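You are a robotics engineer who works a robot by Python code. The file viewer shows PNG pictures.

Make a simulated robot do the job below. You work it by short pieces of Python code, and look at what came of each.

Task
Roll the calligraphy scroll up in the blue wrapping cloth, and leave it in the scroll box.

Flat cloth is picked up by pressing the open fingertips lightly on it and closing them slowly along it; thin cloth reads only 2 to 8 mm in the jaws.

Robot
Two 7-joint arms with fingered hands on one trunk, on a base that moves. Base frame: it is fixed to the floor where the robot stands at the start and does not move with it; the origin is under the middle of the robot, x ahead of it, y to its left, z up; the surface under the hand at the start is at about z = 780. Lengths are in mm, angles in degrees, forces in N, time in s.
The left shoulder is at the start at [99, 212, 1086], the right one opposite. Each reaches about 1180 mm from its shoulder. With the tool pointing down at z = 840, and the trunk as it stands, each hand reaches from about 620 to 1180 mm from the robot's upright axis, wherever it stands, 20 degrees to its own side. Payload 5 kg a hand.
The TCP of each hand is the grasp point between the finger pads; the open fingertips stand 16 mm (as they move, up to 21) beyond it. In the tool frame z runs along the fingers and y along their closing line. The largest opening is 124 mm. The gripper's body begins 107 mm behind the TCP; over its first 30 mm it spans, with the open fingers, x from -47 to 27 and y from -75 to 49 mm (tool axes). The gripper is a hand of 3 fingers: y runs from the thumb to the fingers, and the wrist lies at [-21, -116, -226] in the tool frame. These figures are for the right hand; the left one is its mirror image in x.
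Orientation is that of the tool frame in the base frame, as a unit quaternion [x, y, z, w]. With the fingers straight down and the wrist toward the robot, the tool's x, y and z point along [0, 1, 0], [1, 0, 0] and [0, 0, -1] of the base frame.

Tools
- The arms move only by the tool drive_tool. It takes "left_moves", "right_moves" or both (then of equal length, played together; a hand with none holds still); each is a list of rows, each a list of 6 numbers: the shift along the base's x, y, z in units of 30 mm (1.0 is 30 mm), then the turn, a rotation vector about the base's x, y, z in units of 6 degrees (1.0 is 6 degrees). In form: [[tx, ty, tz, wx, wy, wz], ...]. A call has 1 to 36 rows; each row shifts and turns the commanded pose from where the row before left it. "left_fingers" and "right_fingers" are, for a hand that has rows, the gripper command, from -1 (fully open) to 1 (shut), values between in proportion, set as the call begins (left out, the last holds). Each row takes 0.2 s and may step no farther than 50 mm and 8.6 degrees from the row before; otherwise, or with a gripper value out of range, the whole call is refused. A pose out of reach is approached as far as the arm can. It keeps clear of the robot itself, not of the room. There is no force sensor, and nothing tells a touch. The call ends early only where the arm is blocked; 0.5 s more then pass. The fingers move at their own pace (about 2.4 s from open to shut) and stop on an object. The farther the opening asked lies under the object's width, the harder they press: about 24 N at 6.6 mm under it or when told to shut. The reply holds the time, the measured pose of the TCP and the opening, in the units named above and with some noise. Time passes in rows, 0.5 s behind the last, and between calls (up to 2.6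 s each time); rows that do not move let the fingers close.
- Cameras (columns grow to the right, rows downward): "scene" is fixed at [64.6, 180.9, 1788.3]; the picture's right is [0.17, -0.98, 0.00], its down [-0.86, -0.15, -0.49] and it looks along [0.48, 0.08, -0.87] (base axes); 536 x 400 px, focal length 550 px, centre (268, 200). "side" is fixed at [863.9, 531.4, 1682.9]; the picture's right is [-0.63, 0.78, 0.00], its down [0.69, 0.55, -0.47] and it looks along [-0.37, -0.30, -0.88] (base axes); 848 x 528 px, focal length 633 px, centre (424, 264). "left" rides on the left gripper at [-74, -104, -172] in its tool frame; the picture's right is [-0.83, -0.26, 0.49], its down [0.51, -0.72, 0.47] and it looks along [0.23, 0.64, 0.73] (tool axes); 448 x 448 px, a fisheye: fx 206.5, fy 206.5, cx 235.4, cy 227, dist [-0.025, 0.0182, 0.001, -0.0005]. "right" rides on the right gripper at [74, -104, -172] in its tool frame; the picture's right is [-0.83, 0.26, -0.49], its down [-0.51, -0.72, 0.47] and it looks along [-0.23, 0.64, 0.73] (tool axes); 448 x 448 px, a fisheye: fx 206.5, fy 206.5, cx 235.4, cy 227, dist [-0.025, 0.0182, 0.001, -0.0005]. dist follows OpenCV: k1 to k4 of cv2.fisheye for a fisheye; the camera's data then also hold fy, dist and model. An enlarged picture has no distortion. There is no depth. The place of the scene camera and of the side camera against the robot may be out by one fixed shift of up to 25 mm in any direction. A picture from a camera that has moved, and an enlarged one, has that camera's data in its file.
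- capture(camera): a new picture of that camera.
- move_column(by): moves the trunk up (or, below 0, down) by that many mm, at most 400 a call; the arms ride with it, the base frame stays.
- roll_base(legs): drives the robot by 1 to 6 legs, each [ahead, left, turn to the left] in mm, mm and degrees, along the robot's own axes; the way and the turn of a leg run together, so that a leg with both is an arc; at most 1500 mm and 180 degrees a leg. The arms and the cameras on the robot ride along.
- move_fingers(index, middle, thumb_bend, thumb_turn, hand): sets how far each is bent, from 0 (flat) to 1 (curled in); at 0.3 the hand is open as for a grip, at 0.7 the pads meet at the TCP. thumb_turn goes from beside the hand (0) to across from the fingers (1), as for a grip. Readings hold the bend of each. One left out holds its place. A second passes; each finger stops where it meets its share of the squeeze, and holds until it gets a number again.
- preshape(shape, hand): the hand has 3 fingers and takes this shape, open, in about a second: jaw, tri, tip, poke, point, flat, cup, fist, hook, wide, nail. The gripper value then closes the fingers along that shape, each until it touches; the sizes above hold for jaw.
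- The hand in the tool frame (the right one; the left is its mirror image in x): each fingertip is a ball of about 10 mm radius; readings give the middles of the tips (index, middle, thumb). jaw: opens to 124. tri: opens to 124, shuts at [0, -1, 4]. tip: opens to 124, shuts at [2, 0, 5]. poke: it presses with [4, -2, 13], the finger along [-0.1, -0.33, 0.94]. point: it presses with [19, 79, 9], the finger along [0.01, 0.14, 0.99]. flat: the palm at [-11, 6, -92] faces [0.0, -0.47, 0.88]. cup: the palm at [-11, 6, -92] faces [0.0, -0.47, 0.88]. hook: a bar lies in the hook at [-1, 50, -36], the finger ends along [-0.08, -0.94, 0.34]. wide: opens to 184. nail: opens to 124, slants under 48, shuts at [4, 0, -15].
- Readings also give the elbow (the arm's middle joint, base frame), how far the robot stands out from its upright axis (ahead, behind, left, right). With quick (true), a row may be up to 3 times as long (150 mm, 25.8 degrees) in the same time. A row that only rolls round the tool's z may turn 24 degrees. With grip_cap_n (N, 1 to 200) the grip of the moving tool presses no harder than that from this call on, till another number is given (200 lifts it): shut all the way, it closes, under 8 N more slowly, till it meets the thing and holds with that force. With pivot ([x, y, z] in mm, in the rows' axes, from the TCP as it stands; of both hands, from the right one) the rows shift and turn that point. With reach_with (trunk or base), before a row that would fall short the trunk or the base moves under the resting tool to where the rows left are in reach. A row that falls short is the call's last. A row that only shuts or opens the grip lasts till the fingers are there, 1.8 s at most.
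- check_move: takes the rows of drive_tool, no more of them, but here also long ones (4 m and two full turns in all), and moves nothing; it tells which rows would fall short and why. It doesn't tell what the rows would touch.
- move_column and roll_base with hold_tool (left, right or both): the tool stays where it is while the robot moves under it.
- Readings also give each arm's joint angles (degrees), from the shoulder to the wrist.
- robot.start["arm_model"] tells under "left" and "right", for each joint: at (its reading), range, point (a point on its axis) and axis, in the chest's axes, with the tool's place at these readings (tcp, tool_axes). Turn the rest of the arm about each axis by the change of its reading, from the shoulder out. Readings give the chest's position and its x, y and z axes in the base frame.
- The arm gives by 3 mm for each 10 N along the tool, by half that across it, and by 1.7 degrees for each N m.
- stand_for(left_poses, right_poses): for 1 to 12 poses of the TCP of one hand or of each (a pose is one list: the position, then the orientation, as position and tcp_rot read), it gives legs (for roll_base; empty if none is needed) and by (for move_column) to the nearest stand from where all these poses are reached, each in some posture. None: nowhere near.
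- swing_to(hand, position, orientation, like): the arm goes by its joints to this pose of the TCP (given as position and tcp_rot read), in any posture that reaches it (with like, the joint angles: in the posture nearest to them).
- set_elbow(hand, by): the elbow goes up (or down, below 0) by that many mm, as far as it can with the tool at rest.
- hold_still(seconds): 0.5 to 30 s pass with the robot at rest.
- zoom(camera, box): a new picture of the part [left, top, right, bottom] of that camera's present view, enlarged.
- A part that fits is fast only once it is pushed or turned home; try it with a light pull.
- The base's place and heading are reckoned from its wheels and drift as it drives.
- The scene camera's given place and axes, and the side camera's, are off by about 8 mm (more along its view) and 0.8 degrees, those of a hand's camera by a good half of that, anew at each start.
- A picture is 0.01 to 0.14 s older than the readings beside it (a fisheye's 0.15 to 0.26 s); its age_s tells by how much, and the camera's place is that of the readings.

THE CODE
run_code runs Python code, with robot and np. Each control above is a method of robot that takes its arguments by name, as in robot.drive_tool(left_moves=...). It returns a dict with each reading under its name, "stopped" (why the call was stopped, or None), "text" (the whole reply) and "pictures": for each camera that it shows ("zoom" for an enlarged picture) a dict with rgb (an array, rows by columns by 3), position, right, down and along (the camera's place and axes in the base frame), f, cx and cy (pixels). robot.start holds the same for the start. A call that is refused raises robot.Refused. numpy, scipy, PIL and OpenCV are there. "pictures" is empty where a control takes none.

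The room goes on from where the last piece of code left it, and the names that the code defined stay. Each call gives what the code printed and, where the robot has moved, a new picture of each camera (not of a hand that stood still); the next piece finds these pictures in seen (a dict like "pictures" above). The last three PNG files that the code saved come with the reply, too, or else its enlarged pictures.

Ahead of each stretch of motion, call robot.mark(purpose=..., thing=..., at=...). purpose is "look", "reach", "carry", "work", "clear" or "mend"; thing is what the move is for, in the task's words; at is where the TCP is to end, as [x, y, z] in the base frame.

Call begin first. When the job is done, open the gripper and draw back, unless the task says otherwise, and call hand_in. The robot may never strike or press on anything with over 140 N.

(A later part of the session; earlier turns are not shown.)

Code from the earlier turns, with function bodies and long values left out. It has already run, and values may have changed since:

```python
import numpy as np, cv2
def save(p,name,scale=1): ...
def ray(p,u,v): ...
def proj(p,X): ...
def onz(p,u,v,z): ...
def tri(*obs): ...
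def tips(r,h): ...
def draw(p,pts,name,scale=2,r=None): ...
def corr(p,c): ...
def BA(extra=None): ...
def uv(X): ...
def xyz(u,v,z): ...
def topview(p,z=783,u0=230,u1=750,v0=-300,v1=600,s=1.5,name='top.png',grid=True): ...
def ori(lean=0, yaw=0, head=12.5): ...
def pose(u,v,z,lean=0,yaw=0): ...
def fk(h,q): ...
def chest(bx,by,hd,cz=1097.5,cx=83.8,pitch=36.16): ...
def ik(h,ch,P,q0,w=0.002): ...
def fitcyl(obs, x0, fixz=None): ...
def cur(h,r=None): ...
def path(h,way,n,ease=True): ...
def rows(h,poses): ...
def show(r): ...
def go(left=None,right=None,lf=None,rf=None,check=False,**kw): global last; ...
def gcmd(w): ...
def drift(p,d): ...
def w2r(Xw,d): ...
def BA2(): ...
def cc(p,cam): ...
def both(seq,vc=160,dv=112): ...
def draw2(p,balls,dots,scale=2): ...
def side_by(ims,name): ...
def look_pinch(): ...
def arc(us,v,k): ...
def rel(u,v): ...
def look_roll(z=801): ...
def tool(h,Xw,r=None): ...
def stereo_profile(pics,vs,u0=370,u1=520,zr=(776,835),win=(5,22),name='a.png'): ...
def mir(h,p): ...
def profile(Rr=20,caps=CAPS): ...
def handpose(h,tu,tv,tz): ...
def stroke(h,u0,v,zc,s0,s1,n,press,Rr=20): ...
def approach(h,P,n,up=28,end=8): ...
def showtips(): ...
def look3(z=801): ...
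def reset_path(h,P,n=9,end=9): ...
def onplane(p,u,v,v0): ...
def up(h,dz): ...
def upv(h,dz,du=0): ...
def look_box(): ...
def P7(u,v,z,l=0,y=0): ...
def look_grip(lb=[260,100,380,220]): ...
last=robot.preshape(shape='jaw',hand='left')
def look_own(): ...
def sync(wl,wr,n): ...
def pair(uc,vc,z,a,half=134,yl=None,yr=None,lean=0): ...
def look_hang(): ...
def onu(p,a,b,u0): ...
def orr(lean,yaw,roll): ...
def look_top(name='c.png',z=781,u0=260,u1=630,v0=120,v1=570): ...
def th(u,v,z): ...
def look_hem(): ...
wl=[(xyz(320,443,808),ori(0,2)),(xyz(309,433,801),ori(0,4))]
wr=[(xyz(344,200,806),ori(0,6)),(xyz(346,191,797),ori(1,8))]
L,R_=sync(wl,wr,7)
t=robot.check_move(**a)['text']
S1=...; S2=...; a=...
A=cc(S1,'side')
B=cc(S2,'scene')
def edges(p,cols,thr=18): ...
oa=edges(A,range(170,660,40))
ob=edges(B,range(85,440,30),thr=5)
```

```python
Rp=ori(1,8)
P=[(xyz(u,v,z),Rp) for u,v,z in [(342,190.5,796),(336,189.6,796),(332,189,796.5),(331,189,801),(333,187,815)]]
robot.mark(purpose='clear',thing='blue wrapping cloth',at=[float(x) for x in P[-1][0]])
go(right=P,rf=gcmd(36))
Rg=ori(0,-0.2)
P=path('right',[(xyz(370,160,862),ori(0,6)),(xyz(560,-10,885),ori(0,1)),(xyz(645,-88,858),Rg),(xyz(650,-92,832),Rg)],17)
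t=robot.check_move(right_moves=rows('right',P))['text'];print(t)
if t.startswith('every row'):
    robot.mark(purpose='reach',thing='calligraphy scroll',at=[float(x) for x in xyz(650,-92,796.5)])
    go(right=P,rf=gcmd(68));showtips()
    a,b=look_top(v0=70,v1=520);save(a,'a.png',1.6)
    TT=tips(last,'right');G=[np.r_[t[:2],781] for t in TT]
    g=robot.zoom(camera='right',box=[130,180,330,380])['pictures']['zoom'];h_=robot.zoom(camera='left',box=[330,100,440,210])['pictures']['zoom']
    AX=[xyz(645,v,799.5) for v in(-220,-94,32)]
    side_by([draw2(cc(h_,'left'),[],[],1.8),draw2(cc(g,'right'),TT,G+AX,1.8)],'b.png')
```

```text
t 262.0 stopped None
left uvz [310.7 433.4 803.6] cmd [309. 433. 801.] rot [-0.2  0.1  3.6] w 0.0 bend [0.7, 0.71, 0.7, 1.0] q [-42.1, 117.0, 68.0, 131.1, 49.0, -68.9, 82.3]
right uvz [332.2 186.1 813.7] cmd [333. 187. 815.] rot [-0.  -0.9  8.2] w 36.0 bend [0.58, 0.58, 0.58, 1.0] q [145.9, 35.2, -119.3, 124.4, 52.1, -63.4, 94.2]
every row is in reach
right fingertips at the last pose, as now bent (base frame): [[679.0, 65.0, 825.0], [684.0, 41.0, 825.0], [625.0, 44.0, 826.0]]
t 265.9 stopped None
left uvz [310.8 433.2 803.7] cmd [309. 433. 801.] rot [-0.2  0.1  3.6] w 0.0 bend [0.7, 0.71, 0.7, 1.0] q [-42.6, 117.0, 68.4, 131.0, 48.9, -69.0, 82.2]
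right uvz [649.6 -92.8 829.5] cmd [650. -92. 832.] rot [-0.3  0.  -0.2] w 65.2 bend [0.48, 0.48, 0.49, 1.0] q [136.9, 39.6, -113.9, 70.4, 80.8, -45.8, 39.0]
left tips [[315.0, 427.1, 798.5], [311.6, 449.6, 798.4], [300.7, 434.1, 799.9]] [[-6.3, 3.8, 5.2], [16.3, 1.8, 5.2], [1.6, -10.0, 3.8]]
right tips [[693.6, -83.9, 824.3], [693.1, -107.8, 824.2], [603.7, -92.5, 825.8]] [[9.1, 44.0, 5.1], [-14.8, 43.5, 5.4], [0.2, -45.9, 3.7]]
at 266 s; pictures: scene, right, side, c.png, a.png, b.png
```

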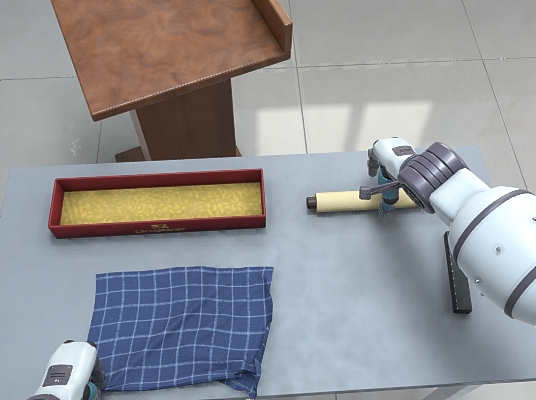

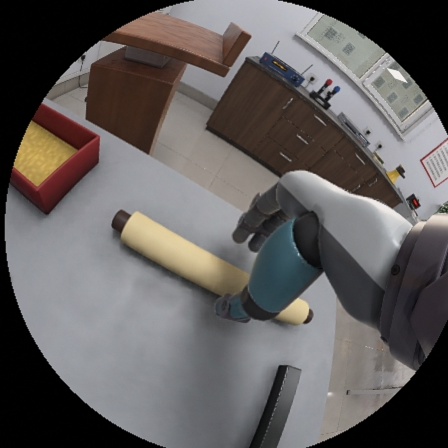

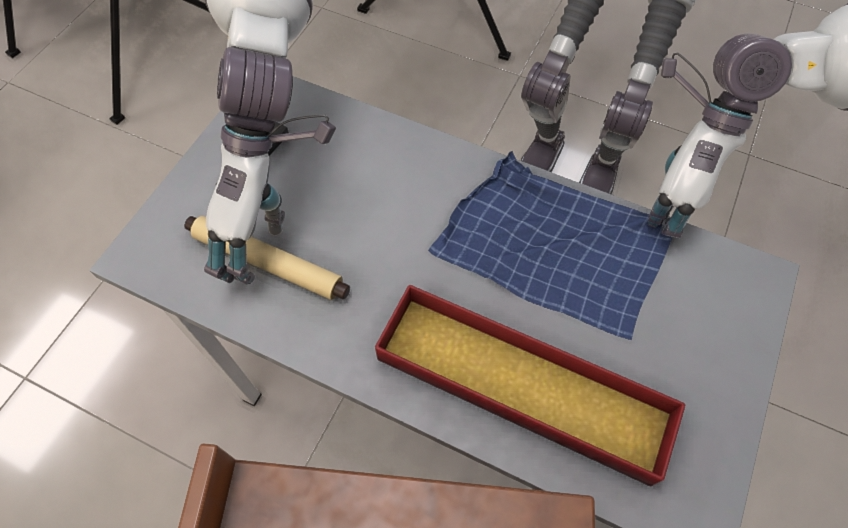

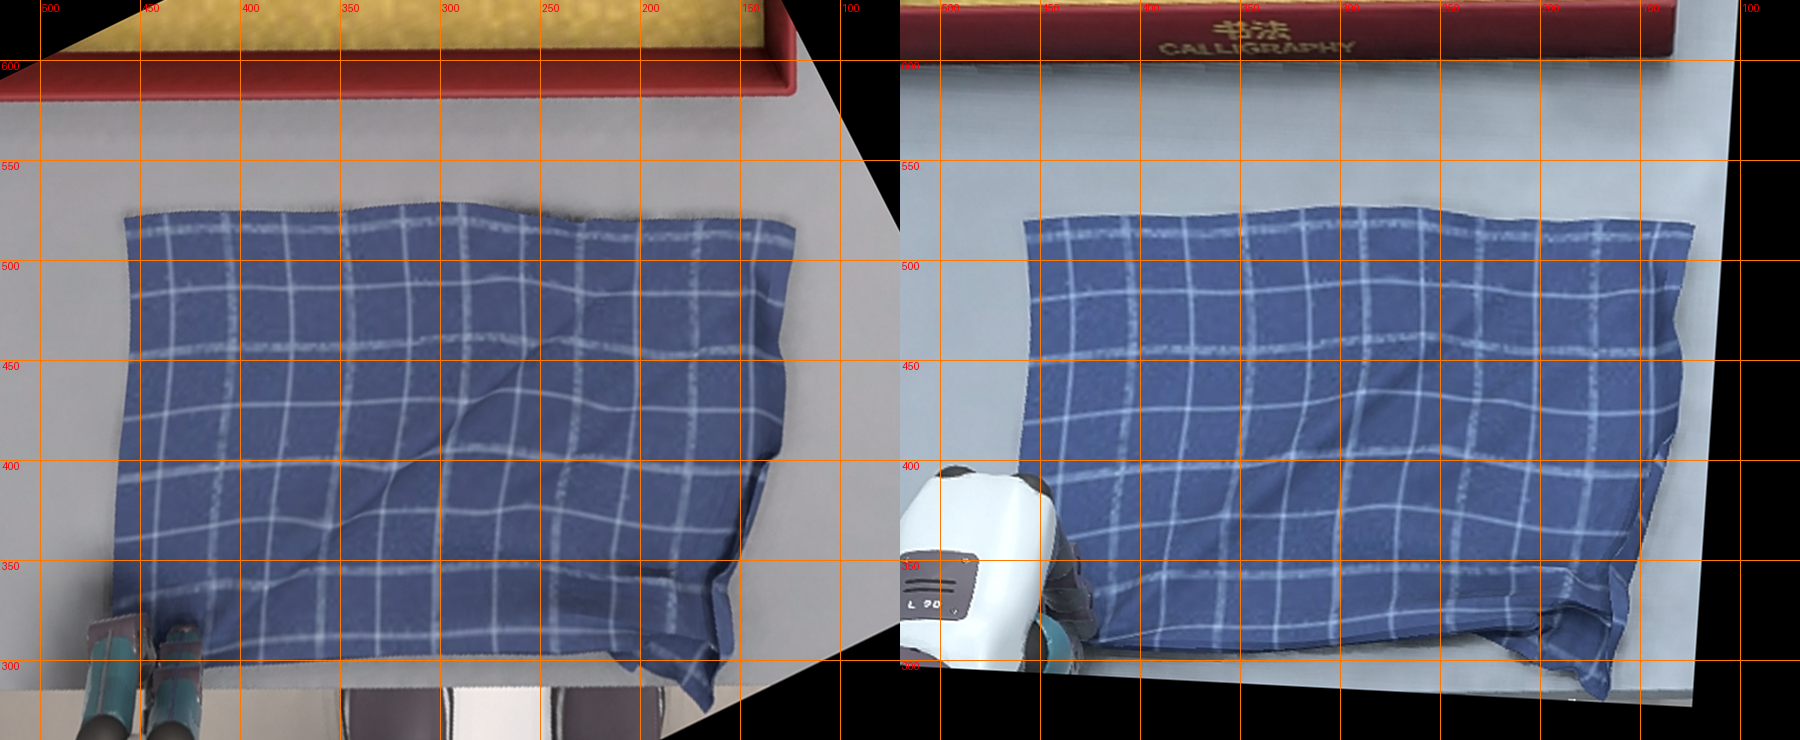

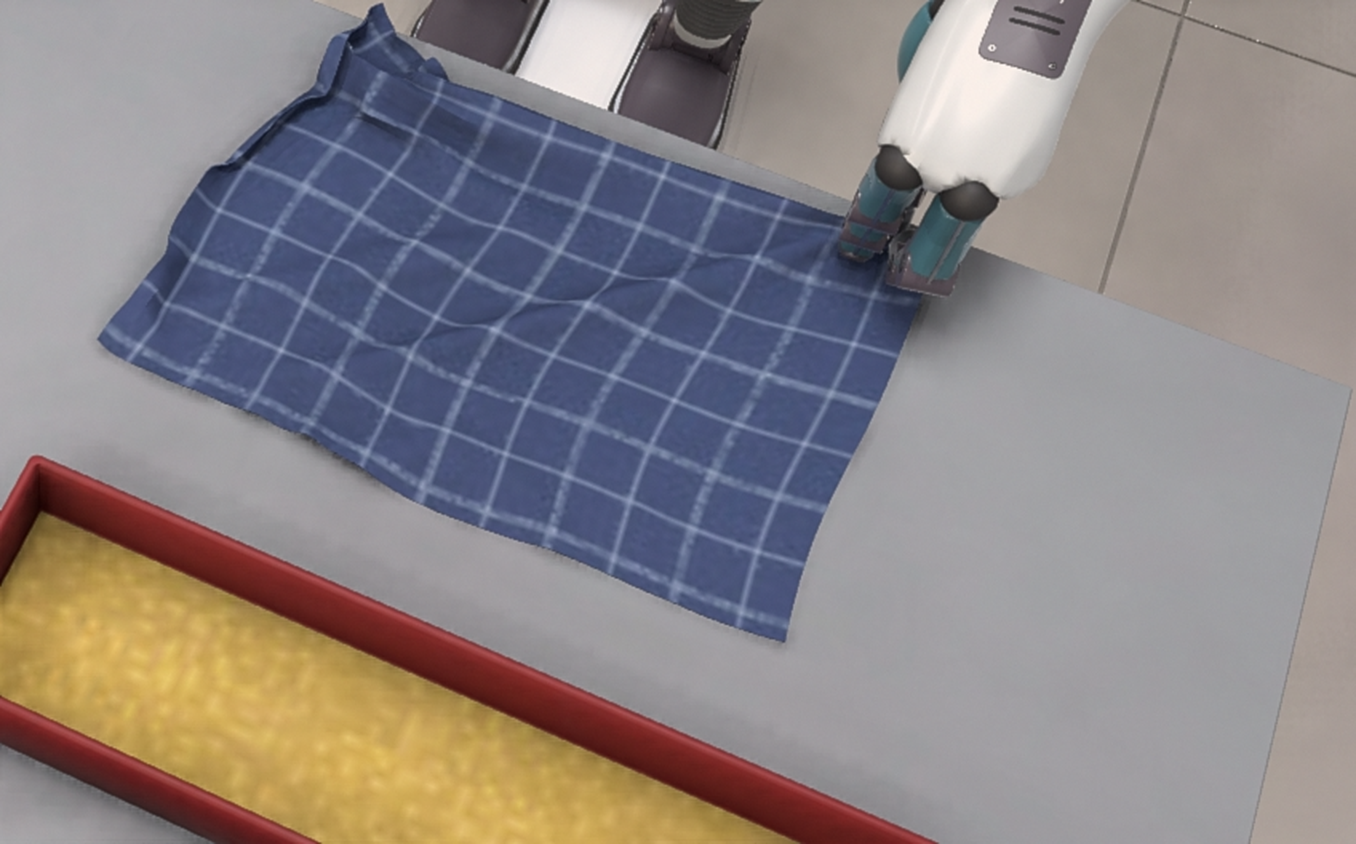

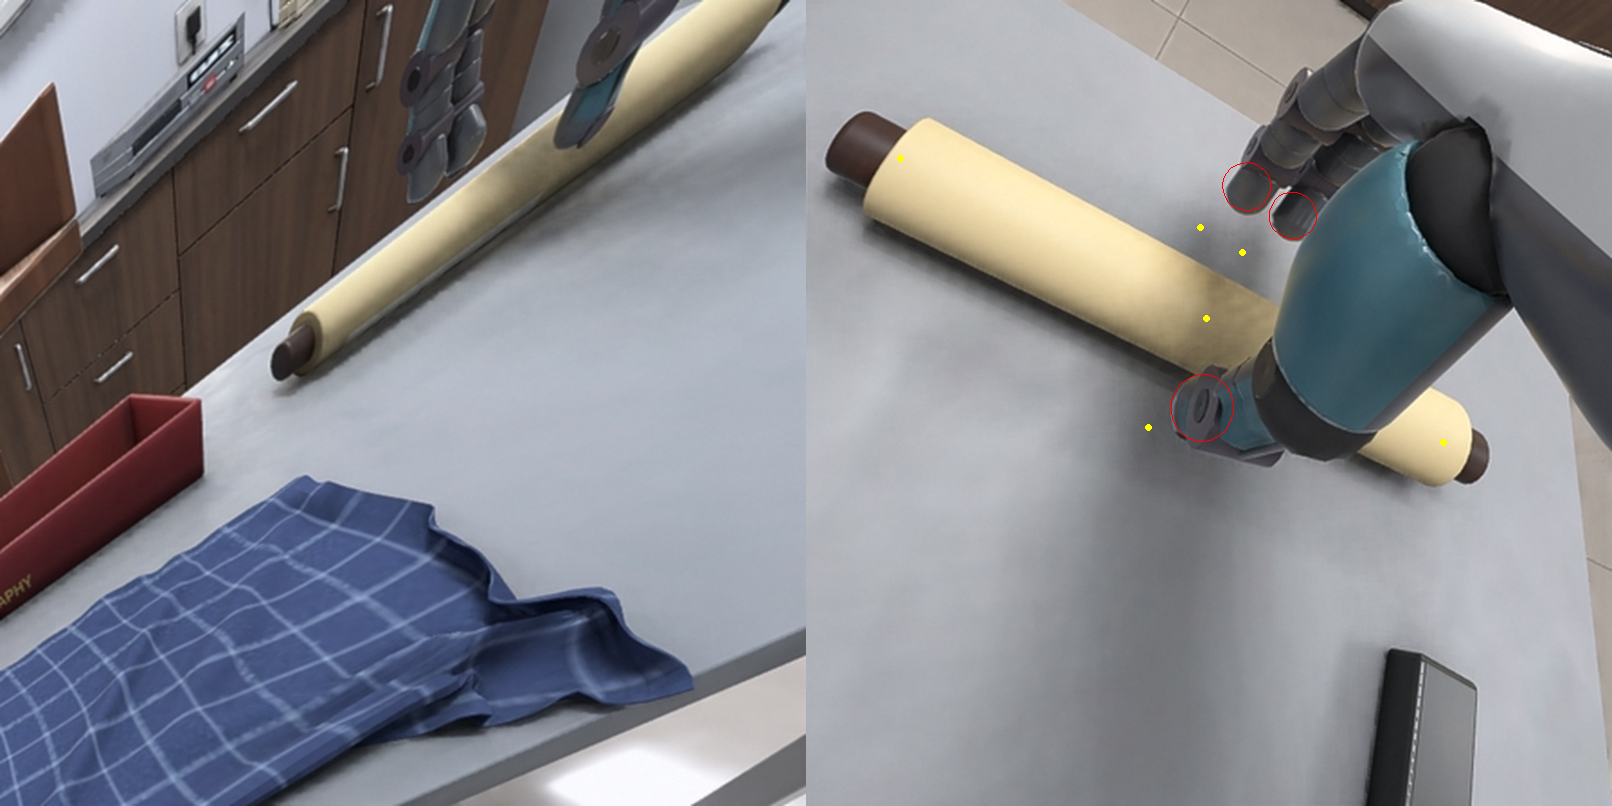

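```python
P=[(xyz(650,-92,z),Rg) for z in (825,814,805,800,798.5)]
go(right=P);showtips()
dz=797-uv(cur('right')[0])[2];print('dz',dz)
Q=xyz(650,-92,798.5+float(np.clip(dz,-2,2)))
go(right=[(Q,Rg)]*5,rf=1,grip_cap_n=12);showtips()
a,b=look_grip([360,90,440,170])
```

```text
t 267.1 stopped None
left uvz [311.1 433.1 803.4] cmd [309. 433. 801.] rot [-0.2  0.1  3.6] w 0.0 bend [0.7, 0.71, 0.7, 1.0] q [-42.5, 117.0, 68.5, 131.1, 49.0, -69.0, 82.2]
right uvz [650.  -93.2 796. ] cmd [650.  -92.  798.5] rot [-0.3  0.  -0.2] w 65.2 bend [0.48, 0.48, 0.49, 1.0] q [135.2, 39.2, -115.4, 70.1, 79.5, -43.3, 40.5]
left tips [[315.3, 427.1, 798.2], [311.9, 449.5, 798.1], [301.0, 434.1, 799.6]] [[-6.3, 3.8, 5.2], [16.3, 1.8, 5.2], [1.6, -10.0, 3.8]]
right tips [[694.1, -84.3, 790.8], [693.5, -108.2, 790.7], [604.1, -92.9, 792.3]] [[9.1, 44.0, 5.1], [-14.8, 43.5, 5.4], [0.2, -45.9, 3.7]]
dz 1.0
t 268.5 stopped None
left uvz [310.9 433.1 803.6] cmd [309. 433. 801.] rot [-0.2  0.1  3.6] w 0.0 bend [0.7, 0.71, 0.7, 1.0] q [-42.5, 117.0, 68.5, 131.1, 49.0, -69.0, 82.2]
right uvz [649.6 -93.2 796.5] cmd [650.  -92.  799.5] rot [-0.3  0.  -0.2] w 34.5 bend [0.6, 0.6, 0.57, 1.0] q [135.3, 39.2, -115.3, 70.2, 79.6, -43.3, 40.5]
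left tips [[315.1, 427.0, 798.4], [311.7, 449.4, 798.3], [300.8, 434.0, 799.8]] [[-6.3, 3.8, 5.2], [16.3, 1.8, 5.2], [1.6, -10.0, 3.8]]
right tips [[674.2, -85.0, 791.6], [674.2, -107.9, 790.8], [617.4, -93.5, 792.7]] [[8.3, 24.6, 4.8], [-14.6, 24.6, 5.8], [-0.4, -32.2, 3.8]]
at 268 s; pictures: scene, right, side, b.png
```

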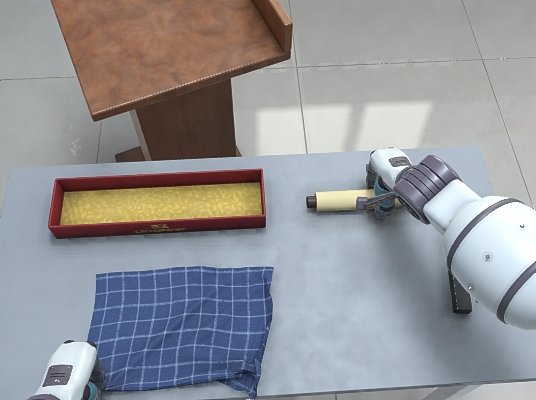

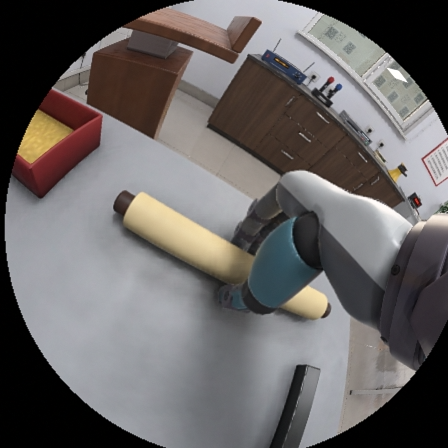

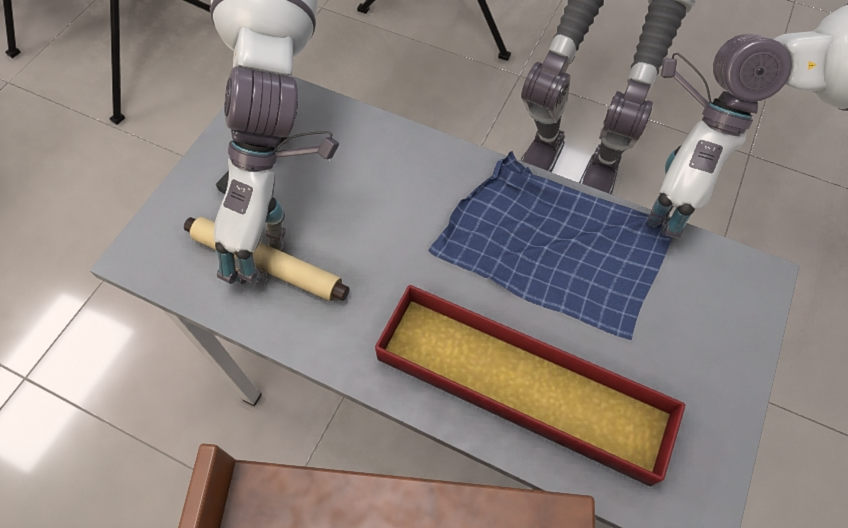

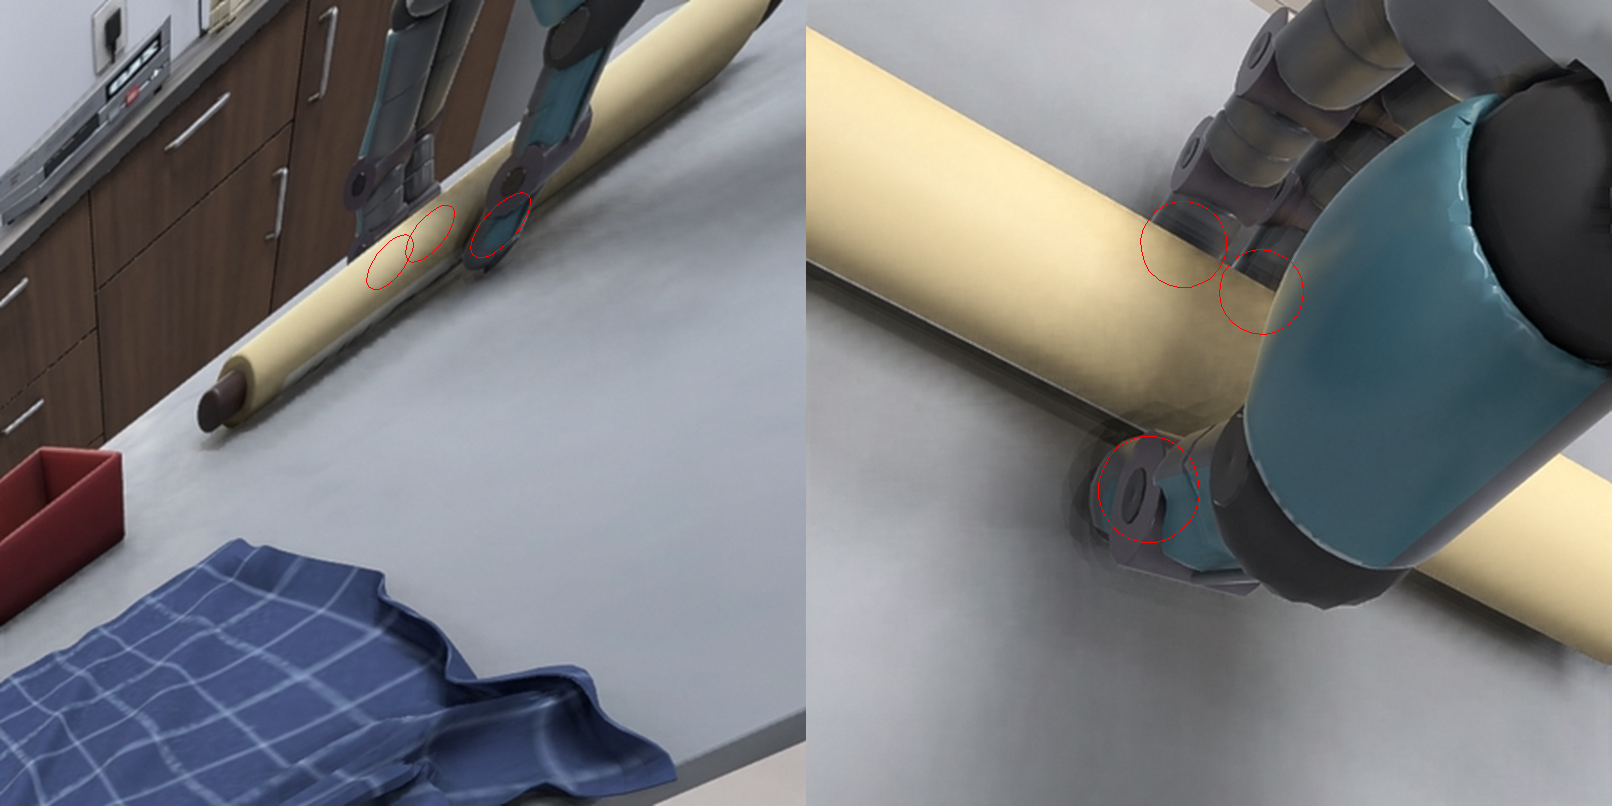

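```python
robot.mark(purpose='carry',thing='calligraphy scroll',at=[float(x) for x in xyz(417,298,798)])
go(right=[(xyz(650,-92,z),Rg) for z in (802,807,814,823,832)]);showtips()
a,b=look_grip([360,90,440,170])
S1=robot.zoom(camera='side',box=[150,180,370,317])['pictures']['zoom'];save(S1,'a.png',1.5)
```

```text
t 269.9 stopped None
left uvz [310.9 433.2 803.5] cmd [309. 433. 801.] rot [-0.2  0.1  3.6] w 0.0 bend [0.7, 0.71, 0.7, 1.0] q [-42.5, 117.0, 68.5, 131.1, 49.0, -69.0, 82.2]
right uvz [648.7 -91.9 830.6] cmd [650. -92. 832.] rot [-0.3  0.  -0.2] w 32.2 bend [0.61, 0.6, 0.59, 1.0] q [136.9, 39.7, -113.7, 70.7, 80.5, -46.0, 39.1]
left tips [[315.1, 427.1, 798.3], [311.7, 449.5, 798.2], [300.8, 434.1, 799.7]] [[-6.3, 3.8, 5.2], [16.3, 1.8, 5.2], [1.6, -10.0, 3.8]]
right tips [[673.2, -83.2, 825.8], [673.2, -106.6, 824.9], [620.7, -91.6, 827.1]] [[8.8, 24.5, 4.7], [-14.6, 24.6, 5.8], [0.2, -28.0, 3.5]]
at 270 s; pictures: scene, right, side, b.png, a.png
```

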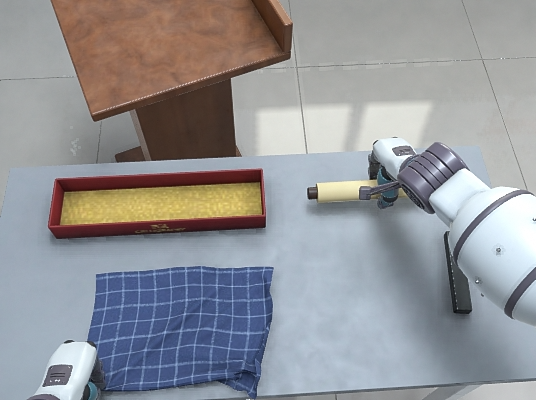

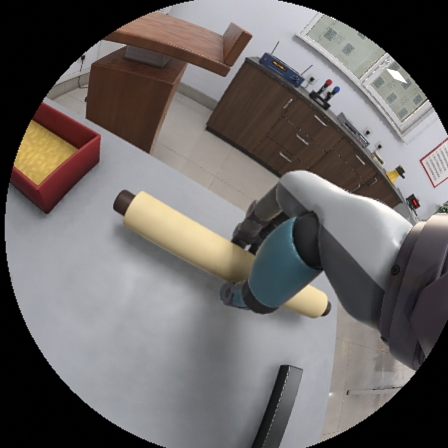

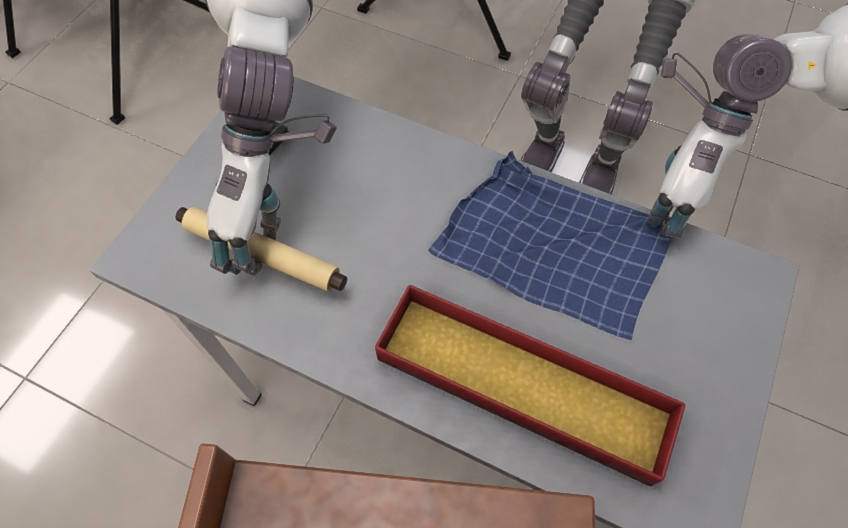

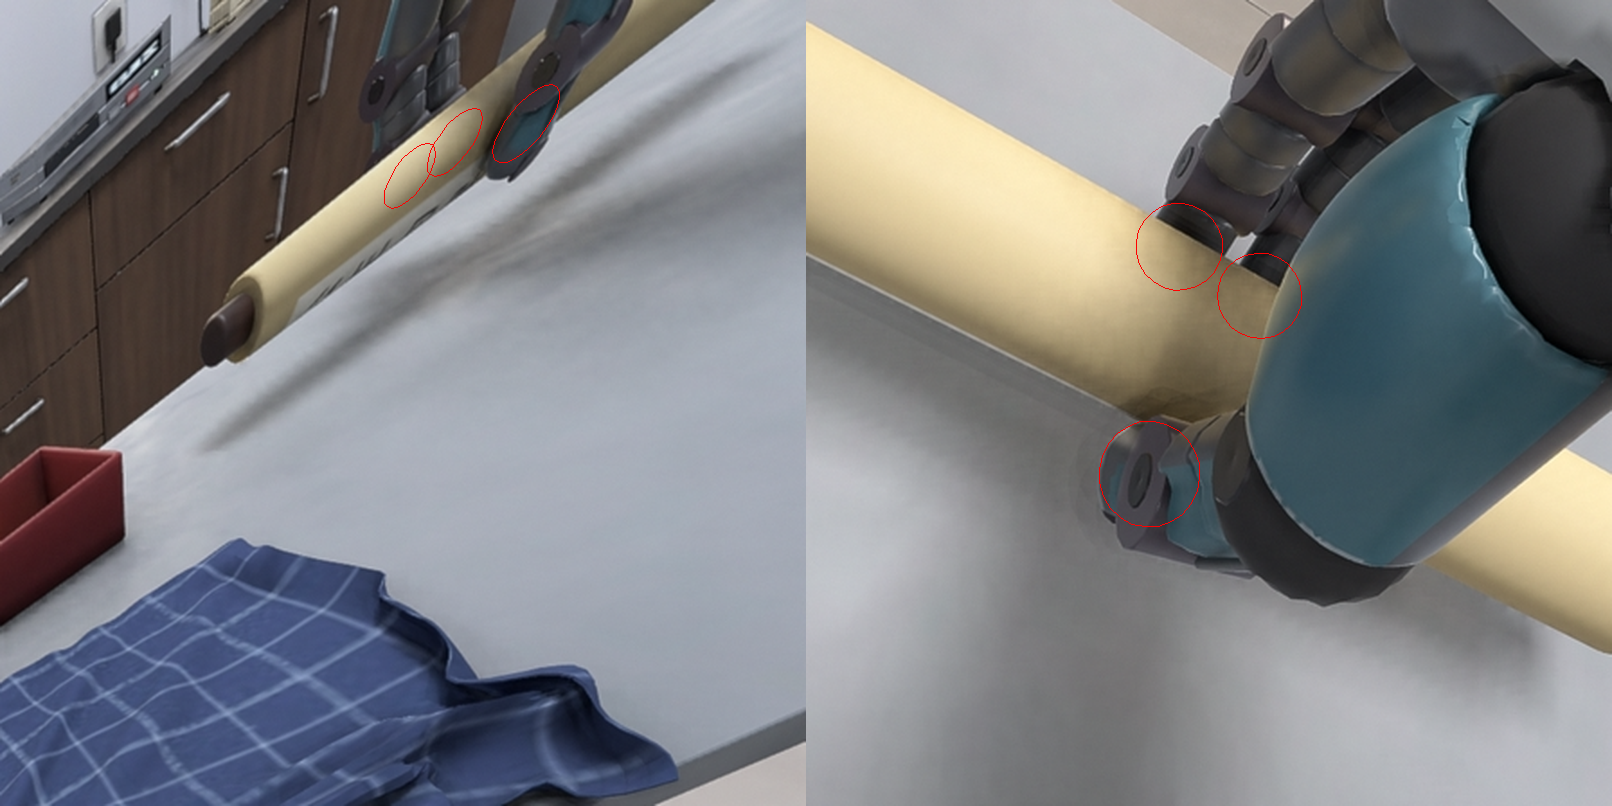

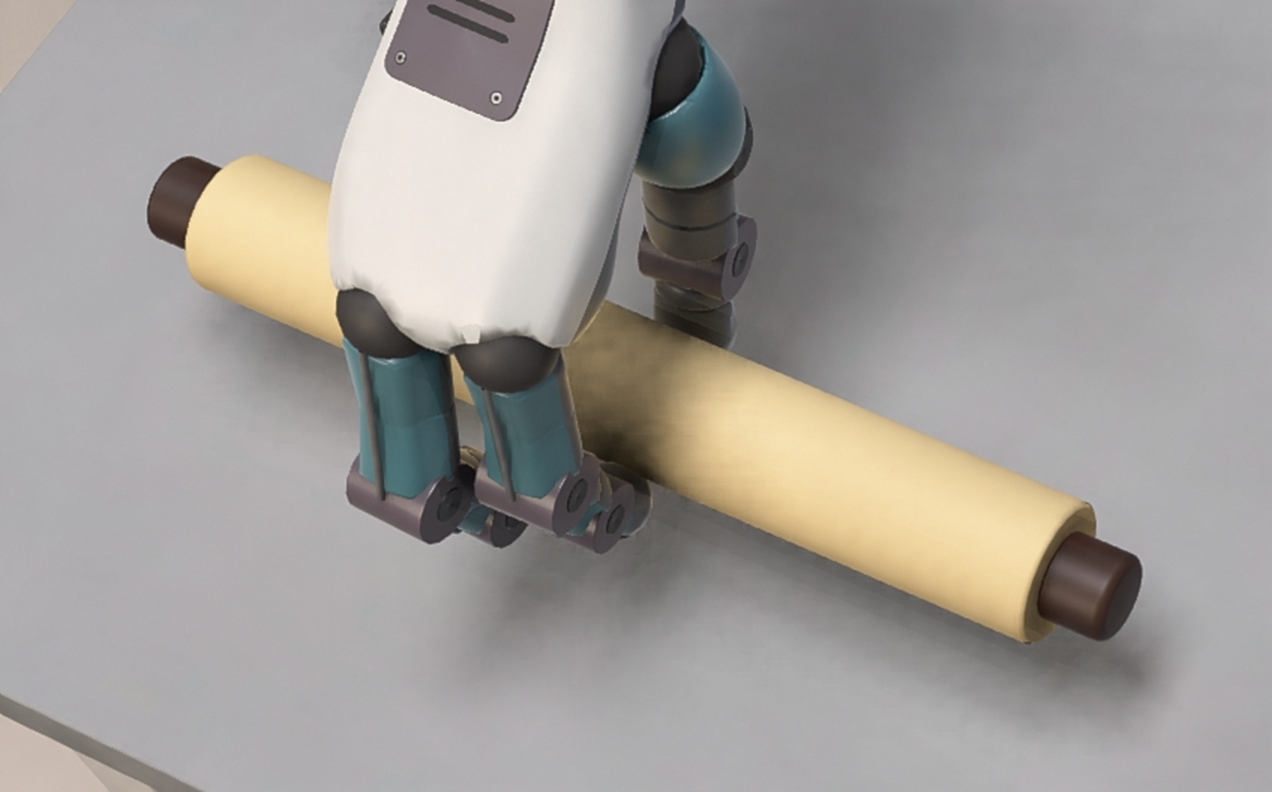

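```python
Rg2=ori(0,0)
P=path('right',[(xyz(630,-80,868),Rg),(xyz(510,90,885),Rg2),(xyz(428,275,868),Rg2),(xyz(415,298,835),Rg2),(xyz(414,298,818),Rg2)],22)
t=robot.check_move(right_moves=rows('right',P))['text'];print(t)
if t.startswith('every row'):
    go(right=P);showtips()
    a,b=look_top(z=820,v0=70,v1=520);save(a,'a.png',1.6)
    g=robot.zoom(camera='right',box=[80,140,360,420])['pictures']['zoom'];h_=robot.zoom(camera='left',box=[200,60,420,280])['pictures']['zoom']
    side_by([draw2(cc(h_,'left'),[],[],1.8),draw2(cc(g,'right'),[],[],1.8)],'b.png')
```

```text
every row is in reach
right fingertips at the last pose, as now bent (base frame): [[360.0, 393.0, 811.0], [367.0, 370.0, 811.0], [312.0, 373.0, 813.0]]
t 274.8 stopped None
left uvz [310.8 433.3 803. ] cmd [309. 433. 801.] rot [-0.2  0.1  3.6] w 0.0 bend [0.7, 0.71, 0.7, 1.0] q [-42.6, 116.9, 68.7, 131.1, 49.1, -69.2, 82.1]
right uvz [414.2 297.8 815.1] cmd [414. 298. 818.] rot [-0.3  0.  -0.2] w 32.5 bend [0.61, 0.6, 0.59, 1.0] q [142.2, 18.7, -114.3, 105.2, 60.6, -67.7, 96.7]
left tips [[314.9, 427.2, 797.8], [311.5, 449.7, 797.7], [300.7, 434.3, 799.2]] [[-6.3, 3.8, 5.2], [16.3, 1.8, 5.2], [1.6, -10.0, 3.8]]
right tips [[438.7, 306.5, 810.3], [438.7, 283.1, 809.4], [384.6, 297.9, 811.9]] [[8.8, 24.5, 4.7], [-14.6, 24.6, 5.8], [0.0, -29.6, 3.2]]
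at 275 s; pictures: scene, right, side, c.png, a.png, b.png
```

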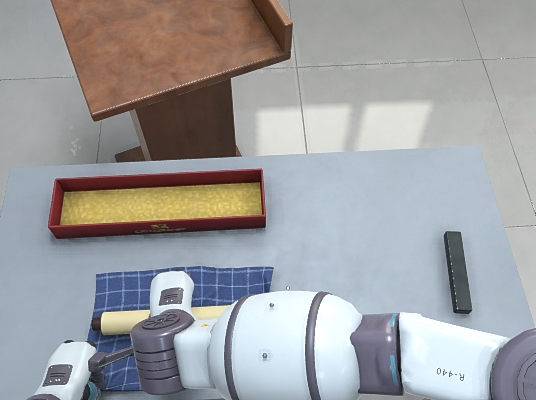

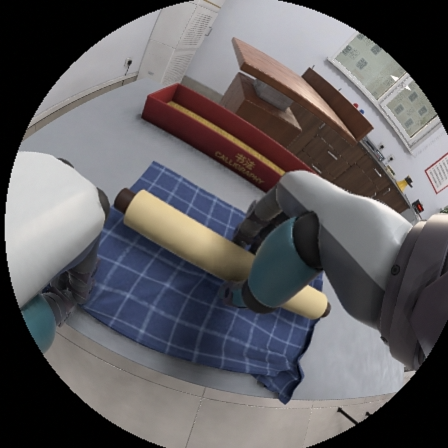

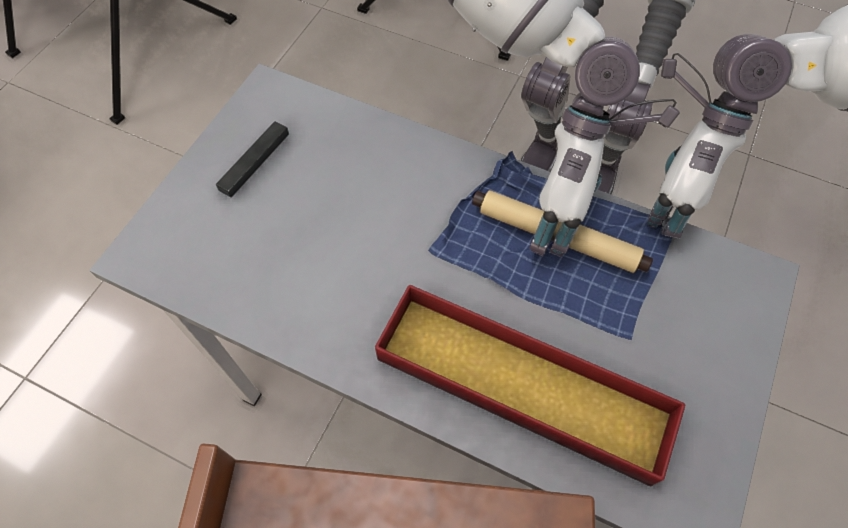

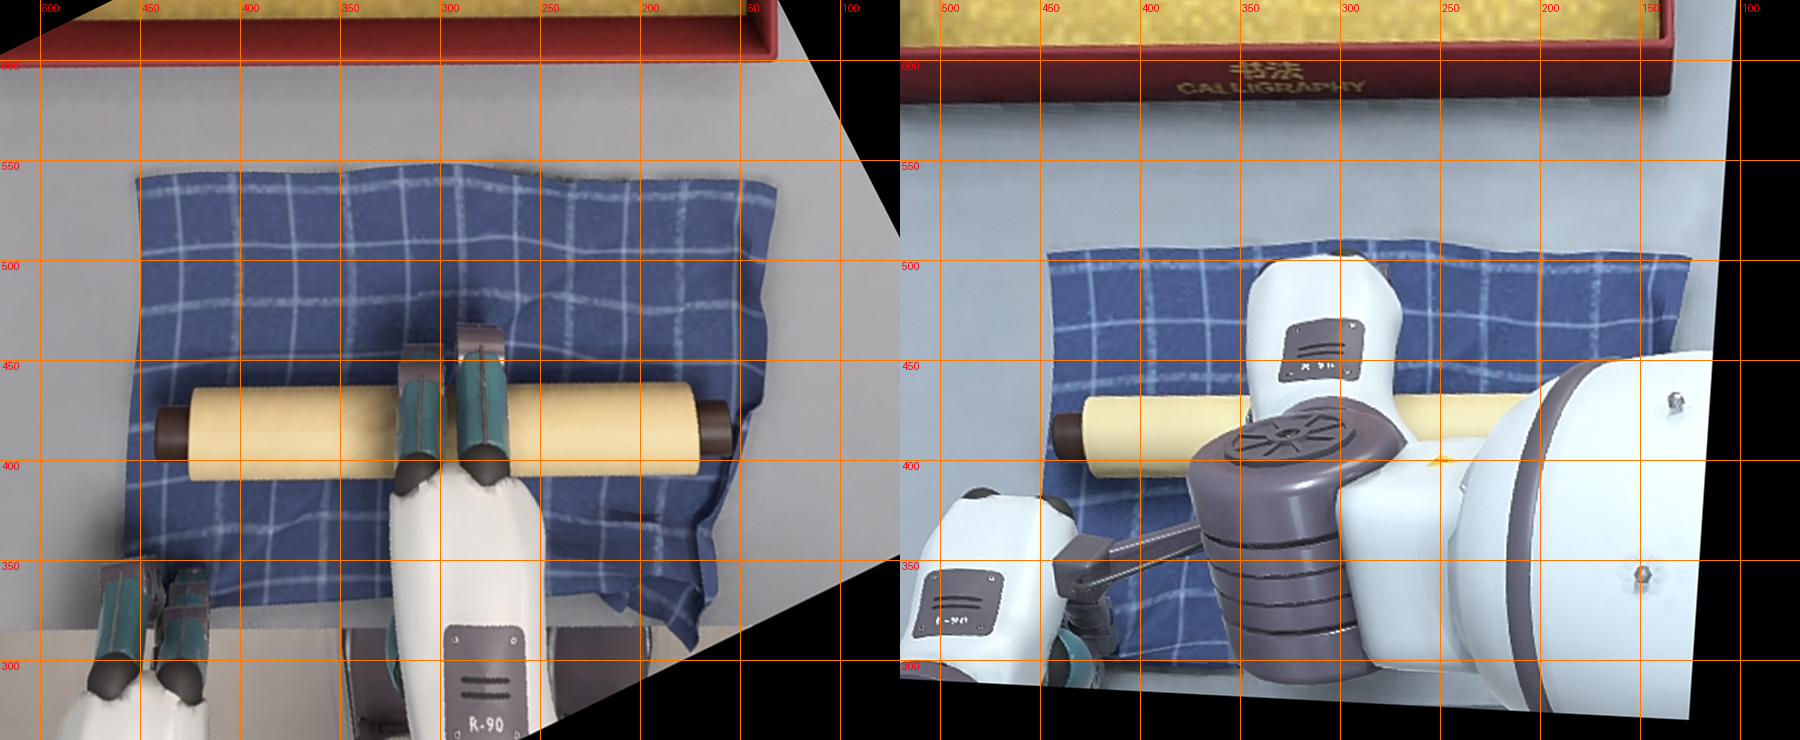

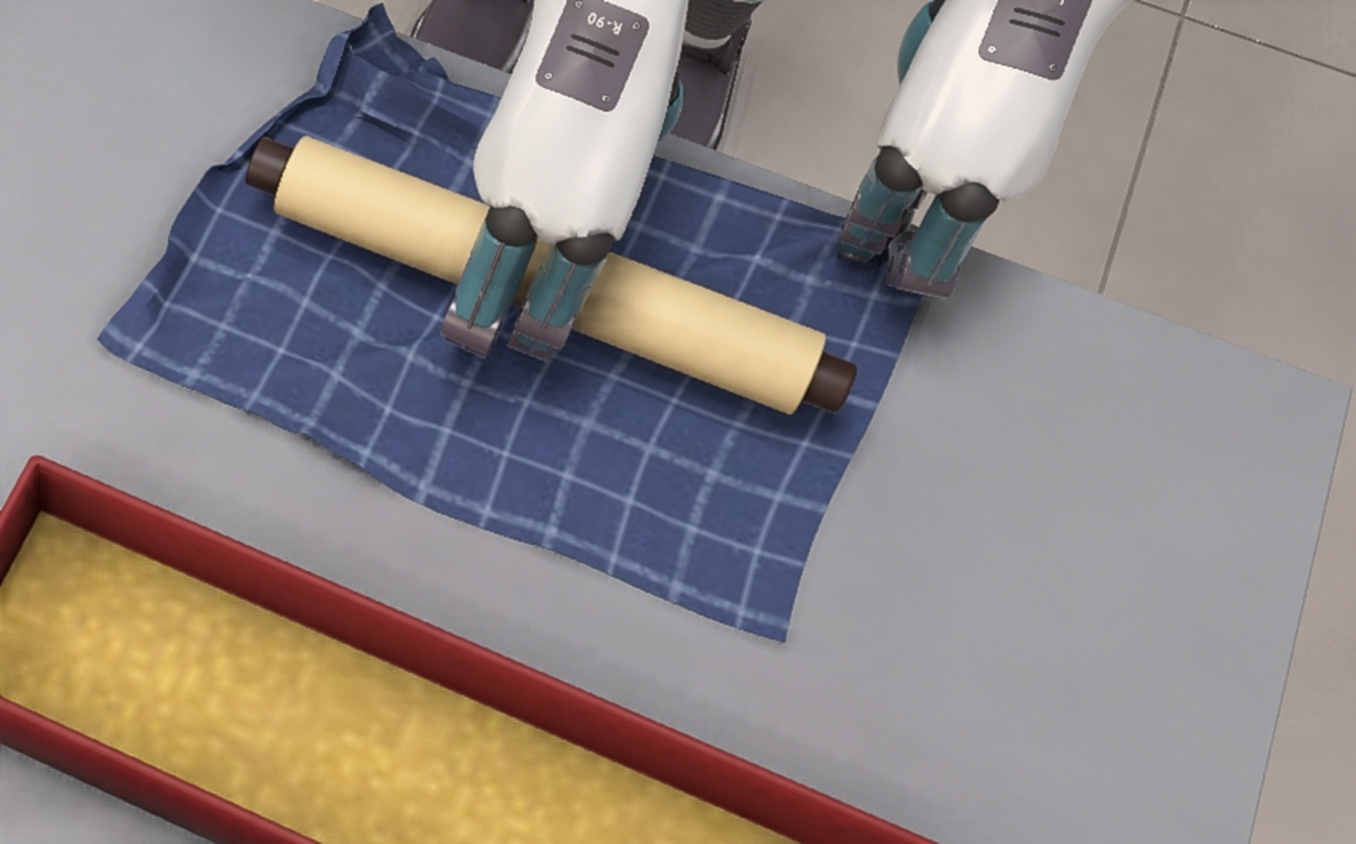

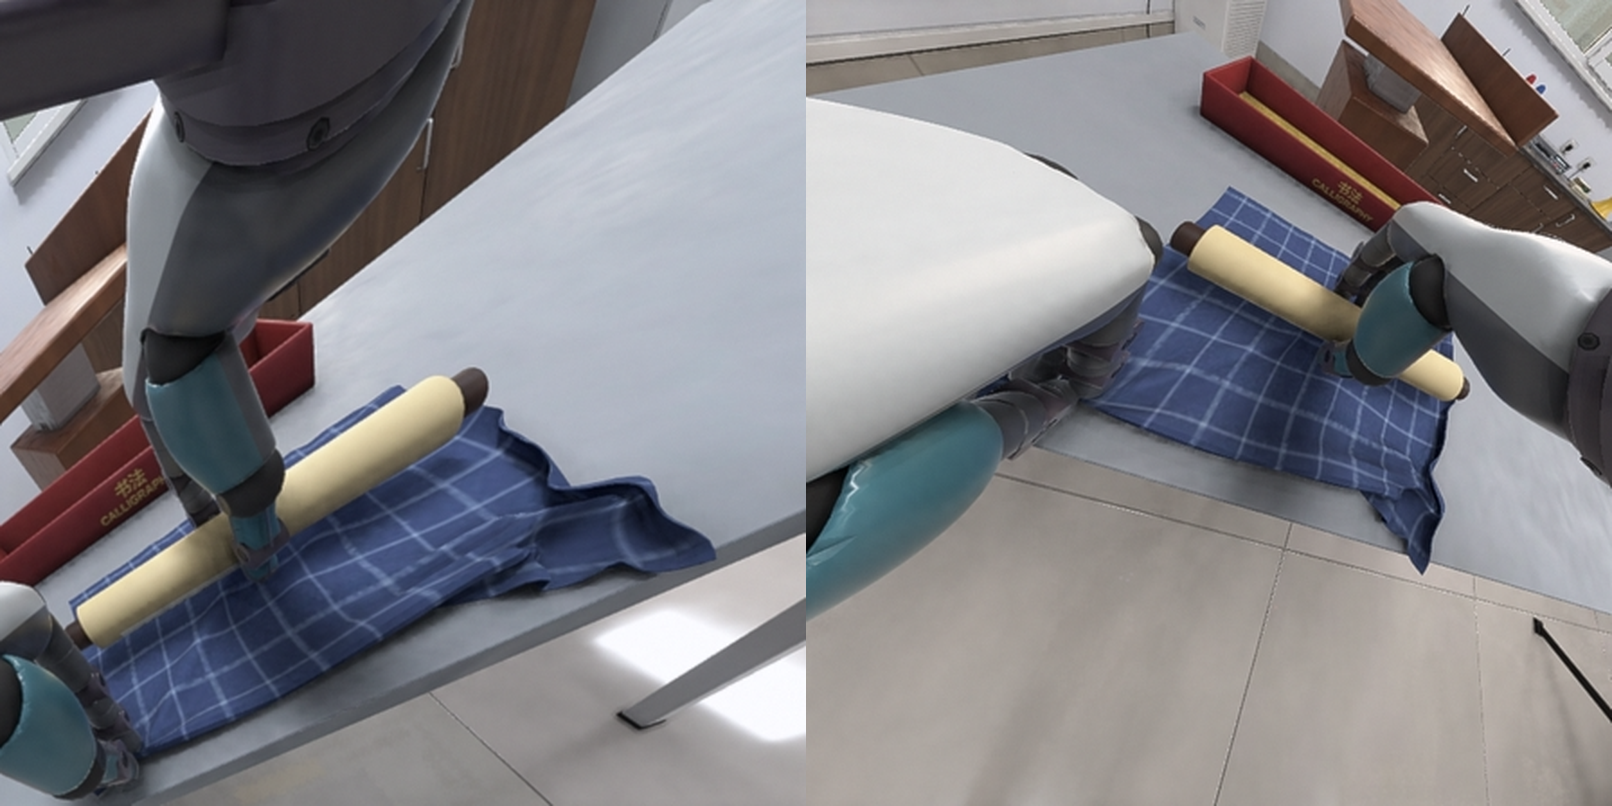

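```python
go(right=[(xyz(414,v,z),Rg2) for v,z in ((297,813),(296,807),(295.5,802.5),(295.5,800.5))])
z=800.5+float(np.clip(798-uv(cur('right')[0])[2],-2.5,1))
robot.mark(purpose='clear',thing='calligraphy scroll',at=[float(x) for x in xyz(412,295,845)])
go(right=[(xyz(413.5,295.5,z),Rg2)]*4+[(xyz(413,295.5,zz),Rg2) for zz in (804,812,825,840)],rf=gcmd(54));showtips()
a,b=look_top(z=800,v0=70,v1=520);save(a,'a.png',1.6)
g=robot.zoom(camera='right',box=[220,310,340,430])['pictures']['zoom'];h_=robot.zoom(camera='left',box=[350,130,430,210])['pictures']['zoom']
side_by([draw2(cc(h_,'left'),[],[],1.8),draw2(cc(g,'right'),[],[],1.8)],'b.png')
```

```text
t 275.9 stopped None
left uvz [310.5 433.1 802.8] cmd [309. 433. 801.] rot [-0.2  0.1  3.6] w 0.0 bend [0.7, 0.71, 0.7, 1.0] q [-42.6, 116.9, 68.7, 131.1, 49.0, -69.1, 82.1]
right uvz [413.4 295.6 798.3] cmd [414.  295.5 800.5] rot [-0.3  0.  -0.2] w 32.5 bend [0.61, 0.6, 0.59, 1.0] q [140.7, 18.8, -114.8, 105.1, 58.9, -67.4, 97.4]
t 278.6 stopped None
left uvz [310.3 433.  803. ] cmd [309. 433. 801.] rot [-0.2  0.1  3.6] w 0.0 bend [0.7, 0.71, 0.7, 1.0] q [-42.2, 116.8, 68.9, 131.2, 49.4, -69.3, 82.0]
right uvz [411.1 293.1 838.1] cmd [413.  295.5 840. ] rot [-0.3  0.  -0.2] w 54.6 bend [0.52, 0.53, 0.52, 1.0] q [144.0, 19.6, -113.1, 105.9, 62.6, -68.6, 95.3]
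left tips [[314.5, 426.9, 797.8], [311.0, 449.4, 797.7], [300.2, 434.0, 799.2]] [[-6.3, 3.8, 5.2], [16.3, 1.8, 5.2], [1.6, -10.0, 3.8]]
right tips [[448.3, 300.3, 832.6], [448.2, 277.4, 832.3], [372.9, 294.0, 835.0]] [[7.4, 37.2, 5.4], [-15.5, 37.2, 5.9], [0.8, -38.2, 3.1]]
at 279 s; pictures: scene, right, side, c.png, a.png, b.png
```

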